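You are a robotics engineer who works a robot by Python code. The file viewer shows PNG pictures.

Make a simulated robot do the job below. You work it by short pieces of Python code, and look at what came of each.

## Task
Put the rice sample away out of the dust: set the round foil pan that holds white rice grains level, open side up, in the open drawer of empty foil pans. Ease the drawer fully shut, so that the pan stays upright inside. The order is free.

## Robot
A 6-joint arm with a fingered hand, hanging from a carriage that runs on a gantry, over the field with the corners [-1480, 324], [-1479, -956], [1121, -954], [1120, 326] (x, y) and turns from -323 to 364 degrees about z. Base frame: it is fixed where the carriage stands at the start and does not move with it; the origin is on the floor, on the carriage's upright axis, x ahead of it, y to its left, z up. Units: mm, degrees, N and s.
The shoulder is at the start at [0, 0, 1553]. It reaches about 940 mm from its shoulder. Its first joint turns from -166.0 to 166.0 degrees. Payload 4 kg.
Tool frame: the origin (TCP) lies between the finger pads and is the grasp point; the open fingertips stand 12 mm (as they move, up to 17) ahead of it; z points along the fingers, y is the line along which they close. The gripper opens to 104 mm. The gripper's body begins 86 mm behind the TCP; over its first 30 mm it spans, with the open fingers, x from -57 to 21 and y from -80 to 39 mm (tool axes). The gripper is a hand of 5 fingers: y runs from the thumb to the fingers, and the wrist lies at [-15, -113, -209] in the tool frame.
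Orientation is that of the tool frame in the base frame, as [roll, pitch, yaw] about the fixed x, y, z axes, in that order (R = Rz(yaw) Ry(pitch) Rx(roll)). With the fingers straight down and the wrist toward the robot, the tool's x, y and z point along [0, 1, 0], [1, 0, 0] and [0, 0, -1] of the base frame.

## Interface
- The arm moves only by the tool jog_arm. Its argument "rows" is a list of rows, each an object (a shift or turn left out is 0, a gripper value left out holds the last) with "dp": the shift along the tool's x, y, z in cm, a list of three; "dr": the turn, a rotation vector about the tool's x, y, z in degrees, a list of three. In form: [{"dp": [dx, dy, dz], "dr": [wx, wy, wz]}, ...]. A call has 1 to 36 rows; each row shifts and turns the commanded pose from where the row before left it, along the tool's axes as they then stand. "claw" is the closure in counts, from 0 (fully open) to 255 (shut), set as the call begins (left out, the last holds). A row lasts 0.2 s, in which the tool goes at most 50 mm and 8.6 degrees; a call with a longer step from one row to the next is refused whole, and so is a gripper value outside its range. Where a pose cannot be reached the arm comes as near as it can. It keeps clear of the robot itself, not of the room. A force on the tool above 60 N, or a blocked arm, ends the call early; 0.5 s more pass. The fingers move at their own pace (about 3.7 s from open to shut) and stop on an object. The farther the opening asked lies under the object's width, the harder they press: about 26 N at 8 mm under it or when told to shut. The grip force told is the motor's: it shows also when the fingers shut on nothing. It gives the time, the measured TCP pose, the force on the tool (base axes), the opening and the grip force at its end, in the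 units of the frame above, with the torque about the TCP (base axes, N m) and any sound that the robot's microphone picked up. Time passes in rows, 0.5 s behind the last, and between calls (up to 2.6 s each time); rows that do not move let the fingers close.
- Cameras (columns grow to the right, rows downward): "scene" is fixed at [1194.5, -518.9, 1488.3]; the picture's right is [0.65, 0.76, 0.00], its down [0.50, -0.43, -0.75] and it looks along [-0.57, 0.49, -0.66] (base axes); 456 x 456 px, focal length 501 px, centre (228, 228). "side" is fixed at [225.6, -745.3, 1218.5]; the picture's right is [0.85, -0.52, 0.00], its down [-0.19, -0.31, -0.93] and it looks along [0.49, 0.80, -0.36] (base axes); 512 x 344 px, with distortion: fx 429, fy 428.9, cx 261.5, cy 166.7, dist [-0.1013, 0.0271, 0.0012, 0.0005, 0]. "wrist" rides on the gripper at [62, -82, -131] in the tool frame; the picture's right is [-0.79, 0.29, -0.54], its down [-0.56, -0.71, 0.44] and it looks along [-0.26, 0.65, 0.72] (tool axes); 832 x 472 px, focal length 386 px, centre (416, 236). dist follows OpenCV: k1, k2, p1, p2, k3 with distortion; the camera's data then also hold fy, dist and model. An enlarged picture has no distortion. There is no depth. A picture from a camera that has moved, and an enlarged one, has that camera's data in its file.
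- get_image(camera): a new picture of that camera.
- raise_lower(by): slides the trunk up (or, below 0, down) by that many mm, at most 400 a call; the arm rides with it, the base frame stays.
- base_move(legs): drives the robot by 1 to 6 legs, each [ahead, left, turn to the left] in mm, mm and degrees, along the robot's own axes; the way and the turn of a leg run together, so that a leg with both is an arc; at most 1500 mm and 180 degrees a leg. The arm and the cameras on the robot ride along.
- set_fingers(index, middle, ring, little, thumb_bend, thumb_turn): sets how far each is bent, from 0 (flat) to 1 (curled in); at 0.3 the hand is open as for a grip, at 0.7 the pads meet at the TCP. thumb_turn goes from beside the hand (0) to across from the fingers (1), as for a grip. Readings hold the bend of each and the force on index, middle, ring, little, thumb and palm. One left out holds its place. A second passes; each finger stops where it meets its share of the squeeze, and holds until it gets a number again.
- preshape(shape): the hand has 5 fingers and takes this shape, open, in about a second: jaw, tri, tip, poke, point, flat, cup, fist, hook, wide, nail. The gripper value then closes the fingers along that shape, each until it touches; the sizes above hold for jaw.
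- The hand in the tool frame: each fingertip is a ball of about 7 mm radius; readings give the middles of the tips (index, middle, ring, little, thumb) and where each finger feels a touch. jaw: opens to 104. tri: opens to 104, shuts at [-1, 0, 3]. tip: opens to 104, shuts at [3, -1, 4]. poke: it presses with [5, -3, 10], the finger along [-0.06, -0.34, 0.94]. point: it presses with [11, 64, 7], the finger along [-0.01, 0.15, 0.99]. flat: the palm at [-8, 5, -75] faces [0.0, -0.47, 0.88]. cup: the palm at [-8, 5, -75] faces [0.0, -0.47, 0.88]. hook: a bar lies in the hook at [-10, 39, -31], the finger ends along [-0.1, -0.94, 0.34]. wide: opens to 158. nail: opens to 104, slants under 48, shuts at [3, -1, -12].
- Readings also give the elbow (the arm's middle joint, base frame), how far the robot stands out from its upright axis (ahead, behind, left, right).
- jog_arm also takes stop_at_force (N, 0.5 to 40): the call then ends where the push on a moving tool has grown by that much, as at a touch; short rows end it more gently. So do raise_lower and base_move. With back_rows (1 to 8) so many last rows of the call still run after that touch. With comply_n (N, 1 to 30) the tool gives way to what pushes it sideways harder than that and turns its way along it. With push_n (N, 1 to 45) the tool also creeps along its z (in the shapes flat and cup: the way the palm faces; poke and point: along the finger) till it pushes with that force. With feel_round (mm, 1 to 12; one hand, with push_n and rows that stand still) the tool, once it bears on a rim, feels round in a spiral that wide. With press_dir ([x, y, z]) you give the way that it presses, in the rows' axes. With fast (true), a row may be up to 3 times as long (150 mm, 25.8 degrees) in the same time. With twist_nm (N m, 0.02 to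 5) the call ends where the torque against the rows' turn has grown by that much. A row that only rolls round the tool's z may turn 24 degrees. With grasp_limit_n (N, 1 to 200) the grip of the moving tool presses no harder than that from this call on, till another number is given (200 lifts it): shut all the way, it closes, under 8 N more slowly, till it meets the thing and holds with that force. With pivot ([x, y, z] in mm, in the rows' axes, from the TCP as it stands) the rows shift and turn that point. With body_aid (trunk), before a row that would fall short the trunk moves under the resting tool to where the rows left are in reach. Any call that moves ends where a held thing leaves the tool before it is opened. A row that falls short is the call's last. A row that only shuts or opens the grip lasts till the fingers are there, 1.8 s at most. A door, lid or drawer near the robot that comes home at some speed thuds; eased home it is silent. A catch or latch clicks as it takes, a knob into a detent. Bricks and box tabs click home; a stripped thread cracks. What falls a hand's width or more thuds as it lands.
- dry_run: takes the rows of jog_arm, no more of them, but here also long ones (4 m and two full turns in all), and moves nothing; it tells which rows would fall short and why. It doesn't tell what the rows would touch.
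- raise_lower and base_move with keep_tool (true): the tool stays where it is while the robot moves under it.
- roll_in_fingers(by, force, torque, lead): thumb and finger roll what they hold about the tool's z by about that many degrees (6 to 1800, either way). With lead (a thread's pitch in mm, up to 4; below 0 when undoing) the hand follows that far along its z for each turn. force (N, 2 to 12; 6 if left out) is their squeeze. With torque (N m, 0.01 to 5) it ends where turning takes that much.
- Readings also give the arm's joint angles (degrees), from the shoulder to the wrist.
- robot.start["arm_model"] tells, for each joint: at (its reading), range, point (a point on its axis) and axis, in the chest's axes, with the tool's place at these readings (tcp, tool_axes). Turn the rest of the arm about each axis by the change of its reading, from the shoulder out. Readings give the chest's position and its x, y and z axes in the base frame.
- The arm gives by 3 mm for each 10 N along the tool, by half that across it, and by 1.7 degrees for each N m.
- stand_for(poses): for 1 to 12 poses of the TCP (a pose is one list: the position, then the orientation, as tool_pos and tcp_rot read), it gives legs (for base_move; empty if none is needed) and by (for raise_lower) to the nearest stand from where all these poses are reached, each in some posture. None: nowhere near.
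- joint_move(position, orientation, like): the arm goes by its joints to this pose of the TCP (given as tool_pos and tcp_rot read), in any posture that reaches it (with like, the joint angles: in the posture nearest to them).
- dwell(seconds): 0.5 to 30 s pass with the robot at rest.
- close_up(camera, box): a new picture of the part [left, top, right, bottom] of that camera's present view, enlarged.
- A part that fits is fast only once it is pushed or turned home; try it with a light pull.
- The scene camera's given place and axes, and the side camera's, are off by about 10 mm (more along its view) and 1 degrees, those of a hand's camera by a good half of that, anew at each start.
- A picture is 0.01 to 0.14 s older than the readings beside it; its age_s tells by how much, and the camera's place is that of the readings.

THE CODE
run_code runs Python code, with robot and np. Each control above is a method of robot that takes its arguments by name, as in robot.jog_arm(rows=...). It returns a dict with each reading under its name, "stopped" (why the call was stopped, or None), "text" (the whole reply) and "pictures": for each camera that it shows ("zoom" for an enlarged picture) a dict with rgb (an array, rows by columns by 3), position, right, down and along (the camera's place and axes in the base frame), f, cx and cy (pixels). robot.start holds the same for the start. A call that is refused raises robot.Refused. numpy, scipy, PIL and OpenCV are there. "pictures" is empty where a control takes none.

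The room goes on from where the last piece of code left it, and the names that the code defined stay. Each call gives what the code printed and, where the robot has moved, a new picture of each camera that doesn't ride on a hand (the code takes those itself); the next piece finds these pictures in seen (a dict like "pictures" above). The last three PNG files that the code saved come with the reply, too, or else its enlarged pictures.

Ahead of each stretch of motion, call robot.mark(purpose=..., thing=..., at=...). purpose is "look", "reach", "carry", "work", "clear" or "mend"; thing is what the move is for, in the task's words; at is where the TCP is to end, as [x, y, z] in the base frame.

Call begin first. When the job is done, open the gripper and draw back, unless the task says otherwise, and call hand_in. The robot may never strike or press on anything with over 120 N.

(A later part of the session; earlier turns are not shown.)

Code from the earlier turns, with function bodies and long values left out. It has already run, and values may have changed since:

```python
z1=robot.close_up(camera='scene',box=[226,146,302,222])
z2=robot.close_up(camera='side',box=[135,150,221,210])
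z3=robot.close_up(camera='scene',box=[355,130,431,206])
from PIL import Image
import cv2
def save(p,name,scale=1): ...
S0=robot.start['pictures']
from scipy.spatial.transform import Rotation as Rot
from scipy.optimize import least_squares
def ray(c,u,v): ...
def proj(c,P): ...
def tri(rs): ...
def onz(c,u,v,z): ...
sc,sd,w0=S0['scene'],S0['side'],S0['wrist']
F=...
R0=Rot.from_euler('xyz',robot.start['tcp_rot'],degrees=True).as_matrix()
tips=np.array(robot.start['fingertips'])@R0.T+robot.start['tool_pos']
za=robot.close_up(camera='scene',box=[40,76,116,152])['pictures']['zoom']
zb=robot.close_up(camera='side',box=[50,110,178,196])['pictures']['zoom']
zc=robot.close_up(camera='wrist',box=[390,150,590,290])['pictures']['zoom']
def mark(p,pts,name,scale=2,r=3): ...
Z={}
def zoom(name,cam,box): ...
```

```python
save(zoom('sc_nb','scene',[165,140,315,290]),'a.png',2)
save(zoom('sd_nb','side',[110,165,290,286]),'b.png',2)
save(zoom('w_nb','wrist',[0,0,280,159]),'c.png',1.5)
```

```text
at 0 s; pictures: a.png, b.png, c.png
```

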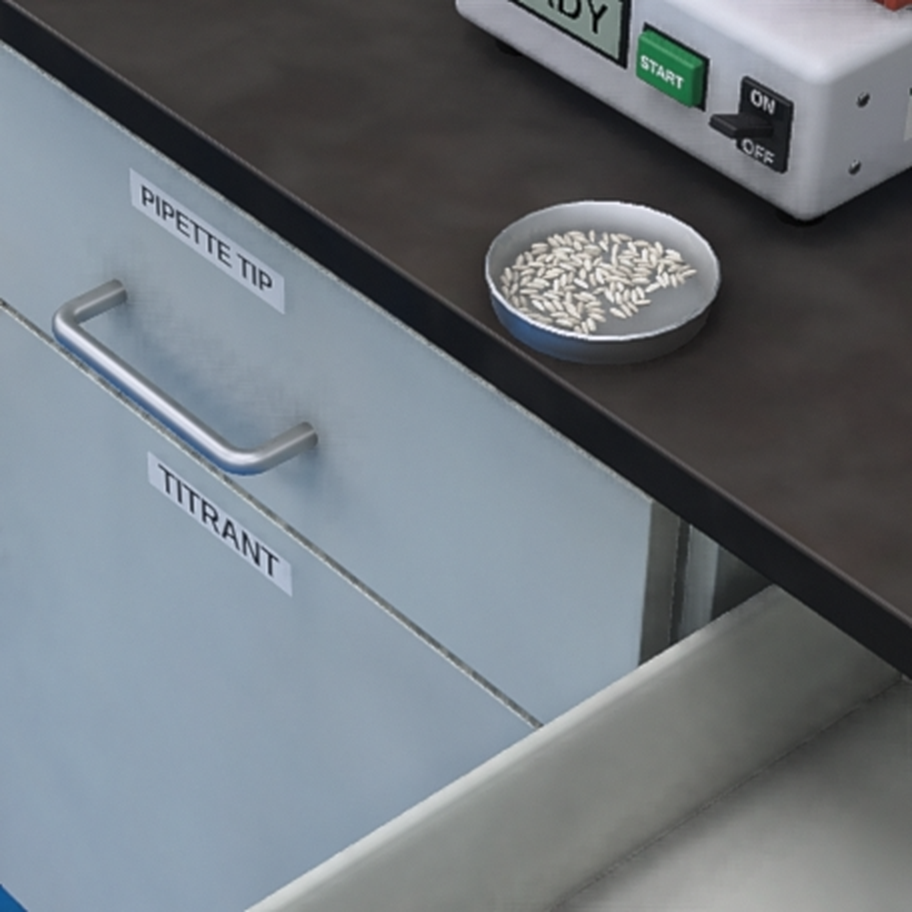

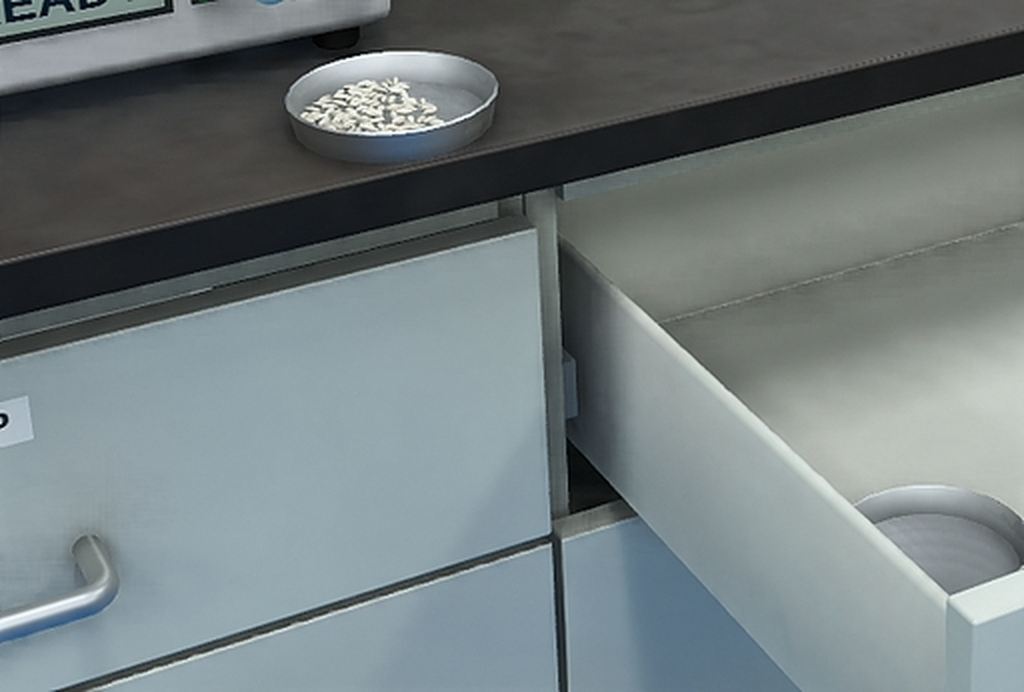

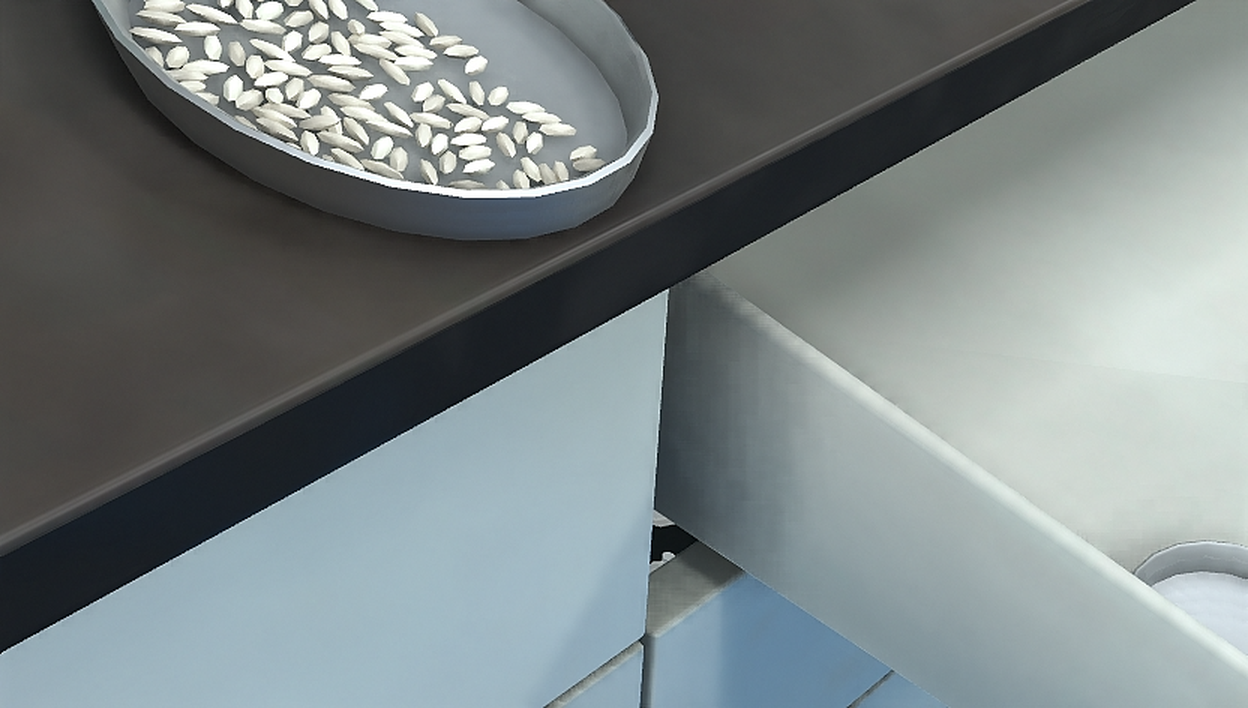

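```python
SC={'scene':2,'side':2,'wrist':1.5}
def corr(c,d):
    # d: rot(3, deg, cam axes), trans(3, mm, cam axes)
    M=np.stack([c['right'],c['down'],c['along']],1)
    U,_,Vt=np.linalg.svd(M);M=U@Vt
    M2=M@Rot.from_rotvec(np.radians(d[:3])).as_matrix()
    o=dict(c);o['right'],o['down'],o['along']=M2.T;o['position']=c['position']+M@d[3:];return o
P0=dict(xL=600,xR=1139,yF=-205,t=18,zT=746,zB=589,yaw=0,yC=95,zC=800,zCb=775,yN=120,xN=596,
 px=543,py=147,pz=817,pr=45,prb=42,gx=688,gy=431,dz=622,dr=45,d0x=714,d0y=-5,d1x=869,d1y=-4,d2x=1024,d2y=-6,d3x=714,d3y=-120,d4x=869,d4y=-120,d5x=1024,d5y=-120,
 hx0=805,hx1=935,hz=668,lx0=825,lx1=915,lz0=712,lz1=735,zF=606,xiL=635,xiR=1105,zS=715,xoL=622,yBk=270)
# observations
PT=[ # name, fn, view, px
(lambda m:(m.xL,m.yF,m.zT),[('sc_fl',105,141),('sd_fl',274,230),('w_fl',601,471)]),
(lambda m:(m.xL,m.yF+m.t,m.zT),[('sc_fl',168,100),('sd_fl',244,199),('w_fl',552,437)]),
(lambda m:(m.xL,m.yF,m.zB),[('sc_fl',168,580),('sd_fl',263,657),('w_fl',368,690)]),
(lambda m:(m.xL,m.yF+m.t,m.zB),[('sd_fl',233,623),('w_fl',324,661)]),
(lambda m:(m.xR,m.yF,m.zT),[('sd_in',946,367),('w_in',1152,309)]),
(lambda m:(m.xR,m.yF+m.t,m.zT),[('sd_in',914,350),('w_in',1126,285)]),
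(lambda m:(m.xR,m.yF,m.zB),[('sd_in',888,655)]),
(lambda m:(m.xN,m.yN,m.zT),[('sc_nb',652,501),('sd_nb',536,228)]),
(lambda m:(m.xN,m.yN,m.zB),[('sd_nb',551,533),('w_nb',644,635)]),
(lambda m:(m.hx0,m.yF,m.hz),[('sd_fl',781,277)]),
(lambda m:(m.hx1,m.yF,m.hz),[('sd_in',616,673)]),
(lambda m:(m.lx0,m.yF,m.lz1),[('sc_fl',756,866),('sd_fl',833,67),('sd_in',419,599)]),
(lambda m:(m.lx1,m.yF,m.lz1),[('sc_in',146,806),('sd_in',612,525)]),
(lambda m:(m.lx1,m.yF,m.lz0),[('sc_in',144,831),('sd_in',607,566)]),
(lambda m:(m.xiR,m.yBk,m.zF),[('sd_in',226,290)]),
]
LN=[ # point fn, axis, obs
(lambda m:(0,m.yC,m.zC),0,[('sc_nb',18,0),('sc_nb',560,383),('sc_nb',912,629),('sc_in',215,0),('sc_in',912,487),('sd_nb',0,263),('sd_nb',1024,31),('sd_in',468,60),('sd_in',0,167),('w_nb',0,548),('w_nb',1080,0)]),
(lambda m:(0,m.yC,m.zCb),0,[('sc_nb',912,683),('sc_in',912,527),('sd_nb',0,319),('sd_nb',1024,75),('sd_in',467,97),('w_nb',0,652),('w_nb',668,289),('w_nb',1196,0)]),
(lambda m:(0,m.yF,m.zT),0,[('sc_fl',850,912),('sd_in',75,692),('w_fl',835,0)]),
(lambda m:(0,m.yF+m.t,m.zT),0,[('sc_fl',912,846),('sc_in',333,912),('sd_in',0,684)]),
(lambda m:(0,m.yF,m.zB),0,[('sc_fl',467,912),('sd_fl',737,439)]),
(lambda m:(m.xiL,0,m.zF),1,[('sc_fl',520,438),('sc_fl',905,180),('sc_in',325,137)]),
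(lambda m:(m.xiR,0,m.zF),1,[('sd_in',555,473),('w_in',316,3),('w_in',920,510)]),
(lambda m:(m.xoL,0,m.zS),1,[('sc_fl',328,256),('sc_fl',738,0),('sc_nb',773,586)]),
(lambda m:(m.xiL,0,m.zS),1,[('sd_nb',660,324),('sd_nb',945,592),('w_fl',0,52),('w_fl',503,407),('w_nb',800,340)]),
]
CI=[
(lambda m:(m.px,m.py,m.pz,m.pr),[('sc_pan',113,230),('sc_pan',345,232),('sc_pan',228,162),('sc_pan',228,299),('sc_pan',147,180),('sc_pan',310,185),('sc_pan',150,278),('sc_pan',305,286),('sd_pan',145,188),('sd_pan',363,174),('sd_pan',260,137.5),('sd_pan',240,224),('sd_pan',190,150),('sd_pan',330,207),('w_nb',658,100),('w_nb',480,198),('w_nb',632,160),('w_nb',240,131),('w_nb',120,42),('w_nb',605,0)]),
(lambda m:(m.px,m.py,m.zC,m.prb),[('sc_pan',228,324),('sc_pan',165,311),('sc_pan',300,308),('sd_pan',245,252),('sd_pan',185,244),('sd_pan',330,234),('w_nb',480,240),('w_nb',580,225),('w_nb',260,183),('w_nb',152,102)]),
(lambda m:(m.gx,m.gy,m.pz,m.pr),[('sc_green',112,202),('sc_green',340,232),('sc_green',205,153),('sc_green',255,278)]),
(lambda m:(m.d0x,m.d0y,m.dz,m.dr),[('sc_in',46,393),('sc_in',208,400),('sc_in',125,333),('sc_in',130,463),('sd_fl',225,71),('sd_fl',341,135),('w_in',150,605),('w_fl',183,95)]),
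(lambda m:(m.d1x,m.d1y,m.dz,m.dr),[('sc_in',258,575),('sc_in',436,592),('sc_in',338,507),('sc_in',355,661),('sd_in',85,556),('sd_in',270,562),('sd_in',170,512),('sd_in',180,608),('w_in',350,397),('w_in',516,525),('w_in',292,447),('w_in',450,583)]),
(lambda m:(m.d2x,m.d2y,m.dz,m.dr),[('sc_in',503,790),('sc_in',703,830),('sc_in',585,717),('sc_in',622,904),('sd_in',326,472),('sd_in',500,488),('sd_in',400,437),('w_in',520,245),('w_in',663,365),('w_in',476,283),('w_in',615,406)]),
(lambda m:(m.d3x,m.d3y,m.dz,m.dr),[('sc_fl',745,459),('sc_fl',615,503),('sc_in',51,512),('w_fl',315,164),('w_fl',466,300),('w_fl',405,200)]),
(lambda m:(m.d4x,m.d4y,m.dz,m.dr),[('sc_in',185,632),('sc_in',285,722),('sc_in',245,791),('w_in',605,579),('w_fl',594,55),('w_fl',530,114)]),
(lambda m:(m.d5x,m.d5y,m.dz,m.dr),[('sc_in',435,872),('w_in',735,409),('w_in',860,525),('w_in',690,450),('w_in',815,566)]),
]
FIX=[(tips[0],[('sc_hand',681,630),('w_hand',307,332)]),(tips[1],[('sc_hand',572,683),('w_hand',469,450)]),(tips[2],[('sc_hand',446,706),('sd_hand',852,415),('w_hand',647,547)]),(tips[3],[('sc_hand',272,634),('sd_hand',862,361)]),(tips[4],[('sd_hand',125,489)])]
def sca(n):
    if 'scale' in Z[n]: return Z[n]['scale']
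    return 1 if n in('sc_pan','sd_pan','sc_green') else SC[Z[n]['cam']]
from types import SimpleNamespace as NS
cams=['scene','side','wrist']
EXTRA=[]
def unpack(x):
    D={c:x[6*i:6*i+6] for i,c in enumerate(cams)}
    return D,NS(**dict(zip(P0,x[18:])))
def W(m,p):
    p=np.array(p,float);c0=np.array([870,100,0.]);return (p-c0)@Rot.from_euler('z',m.yaw,degrees=True).as_matrix().T+c0
th=np.linspace(0,2*np.pi,721)
def res(x):
    D,m=unpack(x);C={n:corr(Z[n],D[Z[n]['cam']]) for n in Z};r=[]
    def rr(n,u,v): s=sca(n);return ray(C[n],u/s,v/s)
    def pe(n,u,v,P):
        o,d=rr(n,u,v);e=(P-o)-((P-o)@d)*d;return [e@C[n]['right'],e@C[n]['down']]
    for f,obs in PT:
        for o in obs: r+=list(np.array(pe(*o,W(m,f(m))))/0.7)
    for P,obs in FIX:
        for o in obs: r+=list(np.array(pe(*o,P))/2.0)
    for f,ax,obs in LN:
        p=np.array(f(m),float);a=W(m,p);b=W(m,p+np.eye(3)[ax])-a
        for ob in obs:
            o,d=rr(*ob);n=np.cross(d,b);r.append((a-o)@n/np.linalg.norm(n)/0.8)
    for f,obs in CI:
        cx,cy,cz,R=f(m)
        for ob in obs:
            o,d=rr(*ob);q=o+d*(cz-o[2])/d[2];e=q[:2]-[cx,cy];rho=np.linalg.norm(e);e=e/rho
            n=np.cross(d,[-e[1],e[0],0]);n/=np.linalg.norm(n)
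            r.append((rho-R)*abs(n[:2]@e)/0.5)
    for c in cams:
        k=0.6 if c=='wrist' else 1
        r+=list(D[c][:3]/(0.7*k))+list(D[c][3:]/(np.array([6,6,10])*k))
    r.append(m.yaw/0.5)
    for f in EXTRA: r.append(f(m))
    return np.array(r)
def fit(x0=None):
    global D,M,X
    if x0 is None: x0=np.r_[np.zeros(18),list(P0.values())]
    s=least_squares(res,x0,loss='soft_l1',f_scale=2);X=s.x
    D,M=unpack(X);cov=np.linalg.pinv(s.jac.T@s.jac);sg=np.sqrt(np.diag(cov))
    print('rms',np.sqrt(np.mean(s.fun**2)),'max',np.abs(s.fun).max(),np.argmax(np.abs(s.fun)))
    for c in cams: print(c,D[c].round(2))
    print(', '.join(f'{k}={v:.1f}±{e:.1f}' for k,v,e in zip(P0,X[18:],sg[18:])))
fit()
```

```text
rms 0.5780407607477546 max 2.9022686348389746 80
scene [ 0.33  0.11 -0.04  2.04 -1.92 -4.62]
side [-0.38  0.26 -0.34 -3.58 -2.88  1.02]
wrist [ 0.59 -0.   -0.04  0.24  0.06 13.16]
xL=602.0±2.3, xR=1149.7±6.1, yF=-205.1±2.1, t=17.0±0.4, zT=747.4±2.2, zB=591.0±3.3, yaw=-0.3±0.2, yC=105.6±3.0, zC=801.7±1.9, zCb=778.5±2.1, yN=131.0±3.2, xN=596.1±2.3, px=542.8±2.2, py=153.3±2.8, pz=816.5±1.7, pr=44.4±0.4, prb=40.4±0.7, gx=688.7±3.8, gy=441.1±5.1, dz=625.5±3.1, dr=44.4±0.3, d0x=714.4±2.9, d0y=-6.1±2.1, d1x=870.8±4.0, d1y=-3.6±2.5, d2x=1026.6±5.1, d2y=-5.3±3.0, d3x=716.9±2.8, d3y=-122.8±1.8, d4x=872.0±3.9, d4y=-114.8±2.2, d5x=1030.1±5.0, d5y=-115.9±2.8, hx0=808.8±3.8, hx1=947.5±4.7, hz=652.1±2.9, lx0=821.5±3.7, lx1=930.3±4.5, lz0=710.6±2.5, lz1=730.2±2.3, zF=618.2±8.3, xiL=640.6±5.7, xiR=1105.6±13.3, zS=700.6±6.5, xoL=625.3±5.0, yBk=237.6±13.8
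at 0 s; pictures: none, as the robot has not moved
```

```python
def C(n): return corr(Z[n],D[Z[n]['cam']])
def R_(n,u,v): s=sca(n);return ray(C(n),u/s,v/s)
Z['sc0']=dict(sc,cam='scene',scale=2.5);Z['sd0']=dict(sd,cam='side',scale=2.5);Z['w0']=dict(w0,cam='wrist',scale=1.5)
for k,ob in {'panelTL':[('sc_nb',744,76),('sd_hand',917,340)],'panelTR':[('sc_nb',788,96),('sd_hand',983,328)],'panelBR':[('sc_nb',781,173),('sd_hand',987,421)],
 'toggle':[('sc_nb',730,131),('sd_hand',990,372)],'dispBR':[('sc_nb',620,68),('sd_hand',719,457)],'dispTL':[('sc0',604,311),('sd_hand',385,411)],
 'redFTL':[('sc0',644,214),('sd_hand',322,85)],'redFTR':[('sc0',785,281),('sd0',408,272)],'redhandle':[('sc0',668,272),('sd_hand',535,172)],
 'handleL':[('sc0',513,1008),('sd_fl',862,328),('w_fl',745,265)],'handleR':[('sd0',1033,679),('w_fl',829,80)]}.items():
    print(k,tri([R_(*o) for o in ob]))
for nm,(u,v) in {'beaker1':(455,280),'beaker2':(549,243),'goggles':(1120,690)}.items(): print(nm,onz(C('sc0'),u/2.5,v/2.5,802))
AM=robot.start['arm_model']
AX=np.array(AM['axis']);PN=np.array(AM['point']);Q0=np.array(AM['at']);RG=np.array(AM['range'])
def fk(q):
    R=np.eye(3);t=np.zeros(3);pts=[]
    for i in range(7):
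        pts.append(R@PN[i]+t)
        if np.linalg.norm(AX[i])<.5: continue
        Ri=Rot.from_rotvec(AX[i]/np.linalg.norm(AX[i])*np.radians(q[i]-Q0[i])).as_matrix()
        t=t+R@(PN[i]-Ri@PN[i]);R=R@Ri
    return R@np.array(AM['tcp'])+t,R@np.array(AM['tool_axes']).T,np.array(pts)
idx=[0,1,3,4,5,6]
def ik(p,R,q0):
    def f(x):
        q=np.zeros(7);q[idx]=x;pp,RR,_=fk(q)
        return np.r_[pp-p,200*Rot.from_matrix(RR@R.T).as_rotvec()]
    s=least_squares(f,np.clip(np.array(q0)[idx],RG[idx,0]+.01,RG[idx,1]-.01),bounds=(RG[idx,0],RG[idx,1]))
    q=np.zeros(7);q[idx]=s.x;return q,np.linalg.norm(s.fun)
def ori(head,tilt=0):
    R=np.array([[0,1,0],[1,0,0],[0,0,-1.]]).T
    return Rot.from_euler('z',head,degrees=True).as_matrix()@Rot.from_euler('y',-tilt,degrees=True).as_matrix()@R
def rpy(R): return Rot.from_matrix(R).as_euler('xyz',degrees=True).round(2).tolist()
print(ori(90,45).round(2))
poses=[[543,153,817]+rpy(ori(90)),[543,153,880]+rpy(ori(90)),[793,20,860]+rpy(ori(90)),[793,80,625]+rpy(ori(90)),[875,-290,660]+rpy(ori(90,45)),[875,85,660]+rpy(ori(90,45))]
print(robot.stand_for(poses=poses)['text'])
print(robot.stand_for(poses=poses[:4])['text'])
```

```text
panelTL (array([539.5, 226.6, 868.9]), [0.7, 0.7])
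panelTR (array([561.5, 227.3, 869.5]), [1.5, 1.5])
panelBR (array([561.4, 228.1, 836.1]), [0.3, 0.3])
toggle (array([555.1, 204. , 862. ]), [0.4, 0.4])
dispBR (array([473.7, 227.2, 841.3]), [0.2, 0.2])
dispTL (array([378.6, 229.2, 873.5]), [0.6, 0.6])
redFTL (array([381.5, 276. , 961.8]), [0.1, 0.1])
redFTR (array([561.9, 276.6, 963.3]), [0.1, 0.1])
redhandle (array([436.1, 257.8, 930. ]), [1.5, 1.5])
handleL (array([ 807.9, -239.8,  657.2]), [2.6, 1.8, 1.5])
handleR (array([ 938.9, -241.1,  654.1]), [1.3, 1.3])
beaker1 [120.8804041  231.93741724 802.        ]
beaker2 [119.58043527 373.6956166  802.        ]
goggles [969.47188407 228.12757115 802.        ]
[[-1.    0.    0.  ]
 [ 0.    0.71  0.71]
 [ 0.    0.71 -0.71]]
legs: [[750.0, -375.0, 0.0]]
by: -300.0
legs: [[675.0, -375.0, 0.0]]
by: -300.0
at 0 s; pictures: scene, side
```

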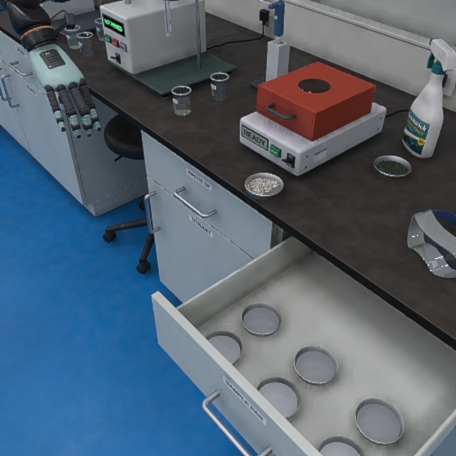

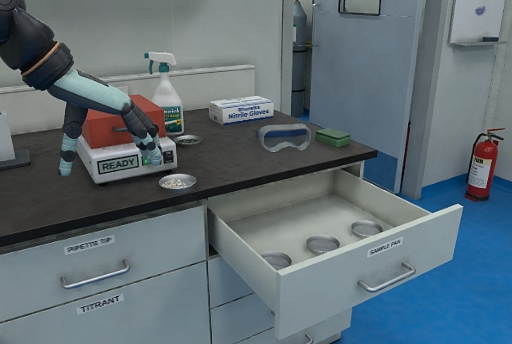

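```python
def Rz(a): return Rot.from_euler('z',a,degrees=True).as_matrix()
def path_q(way,chest,head,q,n=8,show=True):
    out=[];Rh=Rz(head)
    for (p0,h0,t0),(p1,h1,t1) in zip(way[:-1],way[1:]):
        em=0
        for s in np.linspace(0,1,n+1)[1:]:
            p=np.array(p0)*(1-s)+np.array(p1)*s;R=ori(h0+(h1-h0)*s,t0+(t1-t0)*s)
            q,e=ik(Rh.T@(p-chest),Rh.T@R,q);em=max(e,em)
        pts=fk(q)[2]@Rh.T+chest
        if show: print('  ',p1,h1,t1,q[idx].round(0),'err',round(em,1),'elbow',pts[3].round(0),'j5',pts[4].round(0))
    return q
for a,l in [(400,15),(450,15),(450,-20),(420,60),(480,90)]:
    A=np.array([543,153,0])-Rz(20)@[a,l,0];A[2]=1553.4
    T=A+Rz(20)@np.array([332,-164.5,-543.4])
    print('rel',a,l,'A',A.round(0),'tool after base',T.round(0))
    q=path_q([(T.round(0),20,0),((543,153,900),20,0),((543,153,817),20,0),((543,153,860),20,0)],A,20,Q0)
    B=np.array([793,10,0])-Rz(90)@[a,l,0];B[2]=1553.4-200
    print(' B',B.round(0))
    q=path_q([((793,10,660),90,0),((793,80,625),90,0),((793,0,700),90,0),((820,-150,790),90,10),((860,-290,760),90,35),((870,-290,660),90,40),((870,-100,660),90,40),((870,80,660),90,40)],B,90,q)
save(zoom('sc_cam','scene',[10,0,100,90]),'a.png',2)
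```

```text
rel 400 15 A [ 172.    2. 1553.] tool after base [ 540.  -39. 1010.]
   (543, 153, 900) 20 0 [  0. -11.  95.   0. -48.  -0.] err 0.0 elbow [ 142.   -9. 1177.] j5 [ 368.   73. 1117.]
   (543, 153, 817) 20 0 [  0.  -6.  76.   0. -32.  -0.] err 0.0 elbow [1.690e+02 1.000e+00 1.176e+03] j5 [ 373.   75. 1054.]
   (543, 153, 860) 20 0 [  0.  -9.  86.   0. -40.  -0.] err 0.0 elbow [ 152.   -5. 1176.] j5 [ 370.   74. 1086.]
 B [ 808. -390. 1353.]
   (793, 80, 625) 90 0 [  0.   4.  66.   0. -33.  -0.] err 0.0 elbow [ 808. -325.  981.] j5 [ 808. -107.  861.]
   (793, 0, 700) 90 0 [  0. -12.  97.   0. -47.  -0.] err 0.0 elbow [ 808. -432.  978.] j5 [ 808. -191.  917.]
   (820, -150, 790) 90 10 [ 57. -40. 125. -53. -40.  -6.] err 0.0 elbow [ 628. -508. 1043.] j5 [ 830. -376.  981.]
   (860, -290, 760) 90 35 [106. -37. 114. -84. -47. -25.] err 144.6 elbow [ 618. -335. 1032.] j5 [ 840. -399.  939.]
   (870, -290, 660) 90 40 [164.  12.   2. -84. -80. -91.] err 144.2 elbow [ 839. -499.  993.] j5 [ 845. -519.  745.]
   (870, -100, 660) 90 40 [101.   5.   2. -82. -12. -84.] err 23.9 elbow [ 879. -403.  983.] j5 [ 873. -402.  734.]
   (870, 80, 660) 90 40 [ 32.  21.   2. -49.  43. -44.] err 17.2 elbow [ 900. -245. 1017.] j5 [ 933. -192.  776.]
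rel 450 15 A [ 125.  -15. 1553.] tool after base [ 494.  -56. 1010.]
   (543, 153, 900) 20 0 [  0.  -3.  88.   0. -48.  -0.] err 0.0 elbow [ 141.   -9. 1176.] j5 [ 368.   73. 1116.]
   (543, 153, 817) 20 0 [  0.   2.  67.   0. -32.  -0.] err 0.0 elbow [1.700e+02 1.000e+00 1.179e+03] j5 [ 373.   75. 1055.]
   (543, 153, 860) 20 0 [  0.  -1.  79.   0. -40.  -0.] err 0.0 elbow [ 152.   -5. 1177.] j5 [ 370.   74. 1086.]
 B [ 808. -440. 1353.]
   (793, 80, 625) 90 0 [  0.  13.  53.   0. -30.  -0.] err 0.0 elbow [ 808. -317.  996.] j5 [ 808. -105.  865.]
   (793, 0, 700) 90 0 [  0.  -5.  89.   0. -48.  -0.] err 0.0 elbow [ 808. -433.  976.] j5 [ 808. -191.  916.]
   (820, -150, 790) 90 10 [ 23. -34. 123. -22. -42.  -1.] err 0.0 elbow [ 740. -603. 1019.] j5 [ 835. -376.  978.]
   (860, -290, 760) 90 35 [102. -36. 110. -84. -38. -23.] err 109.1 elbow [ 622. -401. 1027.] j5 [ 844. -447.  925.]
   (870, -290, 660) 90 40 [164.   8.   2. -84. -78. -92.] err 109.0 elbow [ 833. -526.  986.] j5 [ 834. -531.  737.]
   (870, -100, 660) 90 40 [ 69.  10.   2. -76.  18. -74.] err 18.3 elbow [ 902. -404.  989.] j5 [ 914. -399.  741.]
   (870, 80, 660) 90 40 [ 24.  26.   2. -35.  44. -31.] err 17.2 elbow [ 887. -261. 1030.] j5 [ 919. -187.  795.]
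rel 450 -20 A [ 113.   18. 1553.] tool after base [ 482.  -23. 1010.]
   (543, 153, 900) 20 0 [  7.  -3.  88.  -7. -48.  -1.] err 0.0 elbow [ 132.   22. 1176.] j5 [ 368.   74. 1116.]
   (543, 153, 817) 20 0 [  7.   2.  67.  -5. -32.  -3.] err 0.0 elbow [ 162.   29. 1179.] j5 [ 372.   77. 1055.]
   (543, 153, 860) 20 0 [  7.  -1.  78.  -6. -40.  -2.] err 0.0 elbow [ 143.   25. 1177.] j5 [ 369.   76. 1086.]
 B [ 773. -440. 1353.]
   (793, 80, 625) 90 0 [  6.  14.  53.  -4. -30.  -3.] err 0.0 elbow [ 785. -315.  997.] j5 [ 806. -105.  865.]
   (793, 0, 700) 90 0 [  8.  -4.  89.  -7. -48.  -1.] err 0.0 elbow [ 774. -431.  976.] j5 [ 807. -191.  916.]
   (820, -150, 790) 90 10 [ 45. -30. 121. -45. -44.   1.] err 0.0 elbow [ 663. -552. 1010.] j5 [ 836. -376.  976.]
   (860, -290, 760) 90 35 [104. -32. 108. -84. -37. -23.] err 105.6 elbow [ 608. -398. 1016.] j5 [ 829. -454.  917.]
   (870, -290, 660) 90 40 [160.   9.   2. -84. -70. -92.] err 105.0 elbow [ 805. -529.  988.] j5 [ 808. -537.  739.]
   (870, -100, 660) 90 40 [ 73.  12.   2. -76.  13. -72.] err 13.3 elbow [ 884. -406.  994.] j5 [ 907. -399.  746.]
   (870, 80, 660) 90 40 [ 29.  27.   2. -39.  40. -34.] err 13.1 elbow [ 872. -265. 1034.] j5 [ 914. -191.  800.]
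rel 420 60 A [ 169.  -47. 1553.] tool after base [ 537.  -88. 1010.]
   (543, 153, 900) 20 0 [-11.  -7.  92.  10. -48.   1.] err 0.0 elbow [ 161.  -52. 1176.] j5 [ 369.   72. 1116.]
   (543, 153, 817) 20 0 [-10.  -3.  72.   7. -32.   4.] err 0.0 elbow [ 187.  -37. 1176.] j5 [ 374.   72. 1054.]
   (543, 153, 860) 20 0 [-10.  -5.  83.   8. -41.   3.] err 0.0 elbow [ 171.  -46. 1176.] j5 [ 371.   72. 1086.]
 B [ 853. -410. 1353.]
   (793, 80, 625) 90 0 [ -8.   8.  60.   6. -32.   3.] err 0.0 elbow [ 840. -320.  987.] j5 [ 810. -106.  862.]
   (793, 0, 700) 90 0 [-11.  -9.  93.  10. -48.   2.] err 0.0 elbow [ 857. -428.  976.] j5 [ 810. -191.  916.]
   (820, -150, 790) 90 10 [-25. -39. 125.  24. -39.   2.] err 0.0 elbow [ 941. -596. 1036.] j5 [ 837. -376.  981.]
   (860, -290, 760) 90 35 [ -7. -58. 103.   8.  27.   6.] err 0.0 elbow [ 890. -706. 1121.] j5 [ 872. -559.  921.]
   (870, -290, 660) 90 40 [ -8. -42.  70.  12.  48.  11.] err 0.0 elbow [ 886. -632. 1049.] j5 [ 874. -550.  815.]
   (870, -100, 660) 90 40 [-105.  -24.   48.   84.  -18.   69.] err 0.0 elbow [ 971. -379.  996.] j5 [ 908. -396.  755.]
   (870, 80, 660) 90 40 [-160.  -40.   37.   51.  -65.  127.] err 7.6 elbow [ 924. -211. 1041.] j5 [ 941. -164.  797.]
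rel 480 90 A [ 123.  -96. 1553.] tool after base [ 491. -137. 1010.]
   (543, 153, 900) 20 0 [-14.   3.  81.  13. -47.   2.] err 0.0 elbow [ 170.  -64. 1180.] j5 [ 369.   71. 1117.]
   (543, 153, 817) 20 0 [-14.   8.  59.   9. -30.   6.] err 0.0 elbow [ 199.  -45. 1187.] j5 [ 375.   72. 1056.]
   (543, 153, 860) 20 0 [-14.   5.  71.  11. -40.   4.] err 0.0 elbow [ 180.  -57. 1182.] j5 [ 371.   71. 1087.]
 B [ 883. -470. 1353.]
   (793, 80, 625) 90 0 [-11.  22.  41.   7. -26.   6.] err 0.0 elbow [ 850. -299. 1018.] j5 [ 811. -103.  870.]
   (793, 0, 700) 90 0 [-15.   1.  83.  13. -47.   2.] err 0.0 elbow [ 871. -424.  979.] j5 [ 810. -191.  917.]
   (820, -150, 790) 90 10 [-28. -28. 120.  29. -45.  -1.] err 0.0 elbow [ 949. -595. 1003.] j5 [ 834. -376.  974.]
   (860, -290, 760) 90 35 [-98. -41. 110.  84. -35.  23.] err 91.0 elbow [1098. -441. 1044.] j5 [ 882. -470.  924.]
   (870, -290, 660) 90 40 [-108.  -28.   74.   84.  -37.   48.] err 99.7 elbow [1017. -425. 1003.] j5 [ 872. -474.  807.]
   (870, -100, 660) 90 40 [  2. -17.  68.  -2.  27.  -1.] err 81.7 elbow [ 881. -547.  983.] j5 [ 886. -382.  797.]
   (870, 80, 660) 90 40 [ 0. 12. 36. -1. 29. -0.] err 0.0 elbow [ 884. -356.  993.] j5 [ 885. -199.  800.]
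at 0 s; pictures: a.png
```

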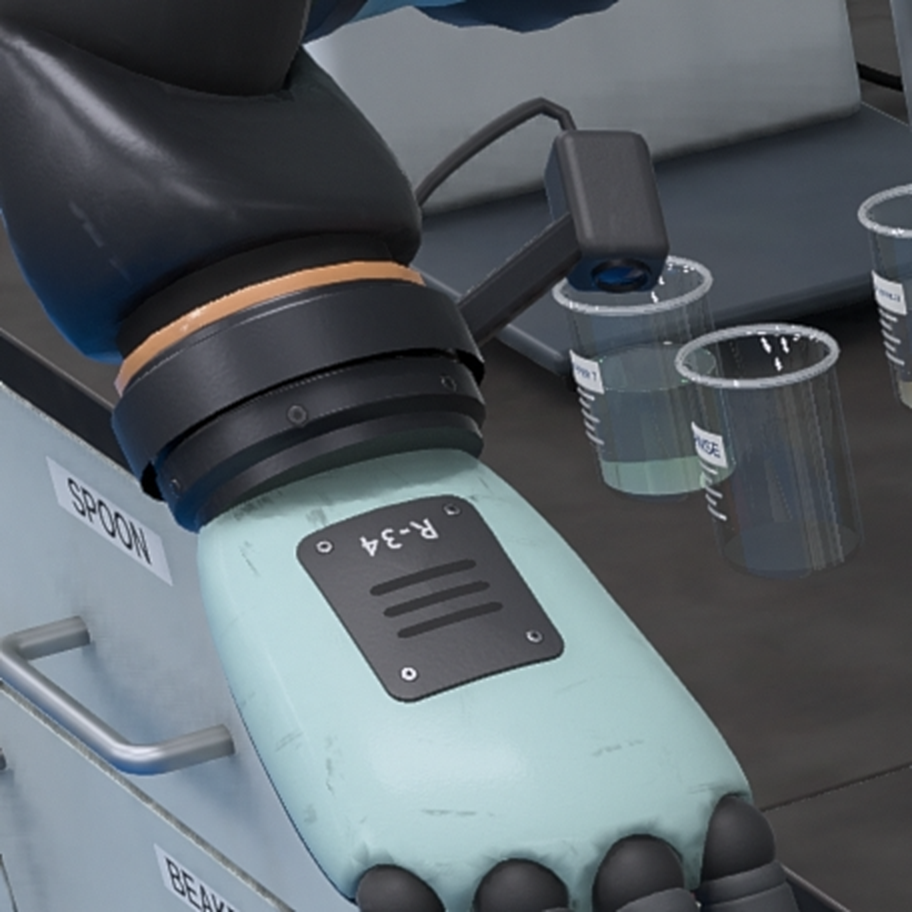

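```python
last=robot.start
def st(r,full=False):
    global last;last=r
    if full: print(r['text'])
    else: print({k:(np.round(r[k],2).tolist() if k not in('stopped',) else r[k]) for k in ['stopped','time_s','tool_pos','tcp_rot','ft_force','finger_gap','gripper_force','finger forces','joint angles'] if k in r})
    return r
def pose(r=None):
    r=r or last;return np.array(r['tool_pos'],float),Rot.from_euler('xyz',r['tcp_rot'],degrees=True).as_matrix()
def leg_to(x,y,h):
    x0,y0,h0=last['robot x, y, heading'];t=h-h0
    d=Rz(-(h0+t/2))@np.array([x-x0,y-y0,0.])/np.sinc(np.radians(t/2)/np.pi)
    return [float(d[0]),float(d[1]),float(t)]
robot.mark(purpose='reach',thing='round foil pan that holds white rice grains',at=[543,153,817])
st(robot.preshape(shape='tri'),True)
lg=leg_to(106,37,20);print(lg)
st(robot.base_move(legs=[lg]),True)
def shot(name,cam='wrist'):
    p=robot.get_image(camera=cam)['pictures'][cam];p['cam']=cam;Z[name]=p;return p
save(shot('w1'),'a.png',1.5)
```

```text
time_s: 0.9
tool_pos: [330.4, -164.7, 1010.1]
tcp_rot: [-179.9, -0.1, 89.9]
ft_force: [-0.5, -0.1, -0.5]
moment: [0.01, 0.03, -0.01]
finger_gap: 104.1
gripper_force: 0.1
shape: tri
bend: [0.3, 0.3, 0.93, 0.92, 0.3, 0.98]
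finger forces: [0.0, 0.1, 0.0, 0.1, 0.0, 0.0]
fingertips: [[10.5, 58.3, 3.3], [-9.6, 58.4, 3.4], [-26.7, -7.7, -52.8], [-42.0, -10.1, -56.1], [0.0, -59.3, 1.7]]
joint angles: [55.6, -3.5, 0.0, 111.6, -81.4, -59.9, 30.7]
elbow: [9.6, -11.5, 1175.5]
trunk travel left (down, up): [-504.0, 94.0]
robot x, y, heading: [-2.0, -0.3, -0.2]
stands out: [406.0, 99.0, 99.0, 274.0]
chest position: [0.0, -0.3, 1553.4]
chest axes: [[1.0, 0.0, 0.0], [0.0, 1.0, 0.0], [0.0, 0.0, 1.0]]
[113.3911038858504, 18.27071221514371, 20.2]
time_s: 2.5
tool_pos: [475.9, -4.4, 1011.1]
tcp_rot: [-179.8, 0.2, 110.1]
ft_force: [-0.9, 0.0, 0.6]
moment: [0.01, -0.03, 0.0]
finger_gap: 104.1
gripper_force: 0.0
shape: tri
bend: [0.3, 0.3, 0.95, 0.96, 0.3, 0.98]
finger forces: [0.1, 0.1, 0.0, 0.1, 0.0, 0.1]
fingertips: [[10.5, 58.3, 3.3], [-9.6, 58.4, 3.4], [-25.7, -7.8, -55.6], [-42.8, -9.1, -62.2], [0.0, -60.0, 1.5]]
joint angles: [55.6, -3.5, 0.0, 111.6, -81.4, -59.9, 30.7]
elbow: [123.3, 30.2, 1174.1]
trunk travel left (down, up): [-504.0, 94.0]
robot x, y, heading: [108.4, 37.6, 20.1]
stands out: [406.0, 99.0, 98.0, 274.0]
chest position: [109.4, 37.2, 1552.7]
chest axes: [[0.939, 0.344, 0.0], [-0.344, 0.939, 0.0], [0.0, 0.0001, 1.0]]
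at 2 s; pictures: scene, side, a.png
```

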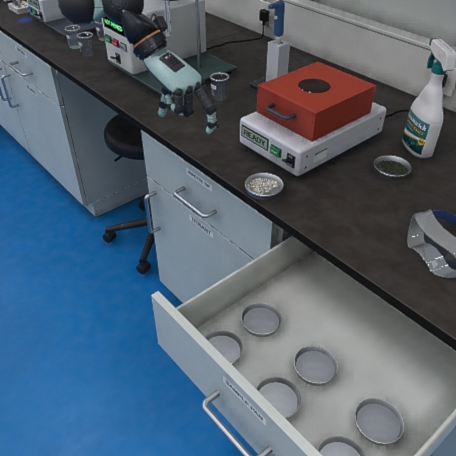

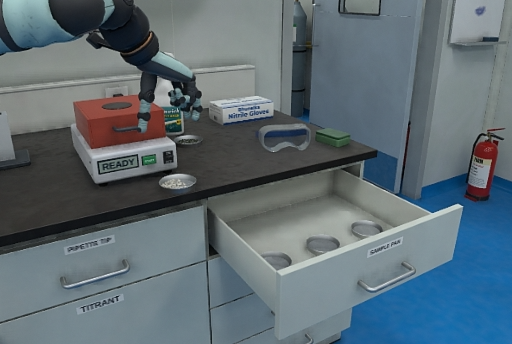

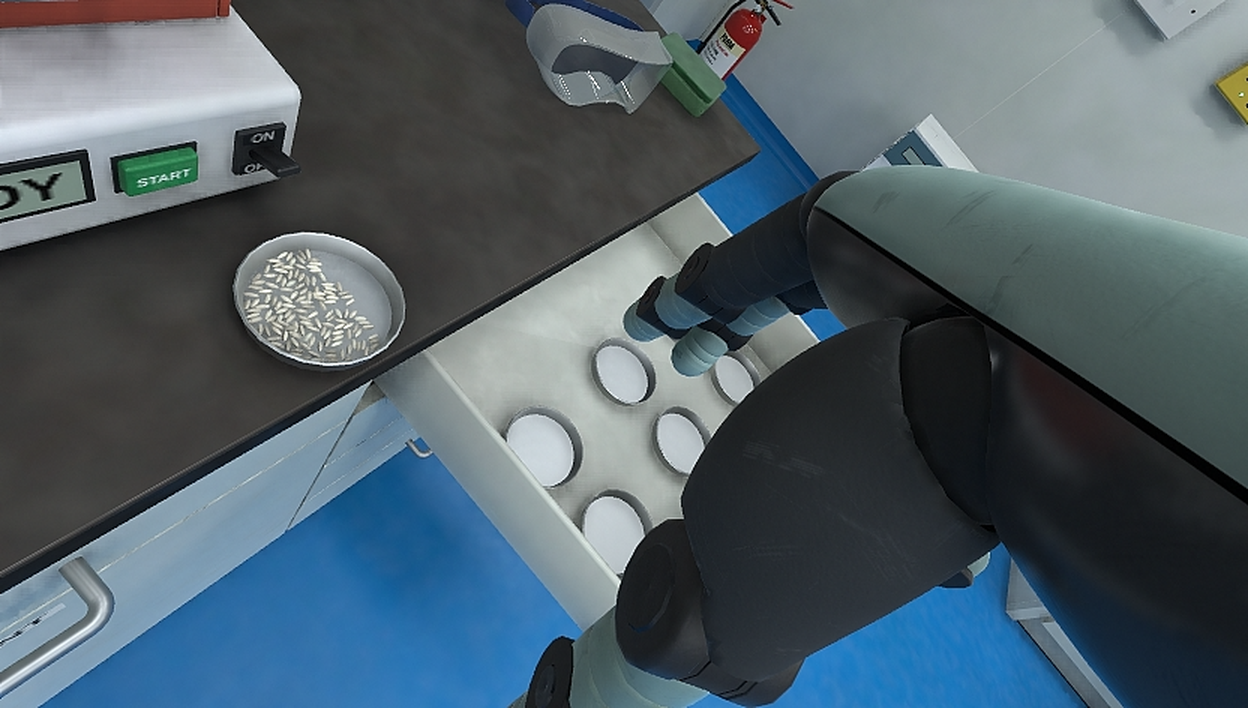

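```python
save(zoom('w1_pan','wrist',[100,135,320,260]),'a.png',1.5)
save(zoom('w1_dr','wrist',[230,210,530,380]),'b.png',1.5)
def tipsW(r=None):
    r=r or last;p,R=pose(r);return np.array(r['fingertips'])@R.T+p
tips1=tipsW()
zoom('sd_hand1','side',[120,75,220,142]);zoom('sc_hand1','scene',[150,70,226,146])
mark(C('sd_hand1'),tips1,'t1.png');mark(C('sc_hand1'),tips1,'t2.png')
im=Image.new('RGB',(1024+912,912));im.paste(Image.open('t1.png'),(0,0));im.paste(Image.open('t2.png'),(1024,0))
import os;os.remove('t1.png');os.remove('t2.png');im.save('c.png')
```

```text
at 2 s; pictures: a.png, b.png, c.png
```

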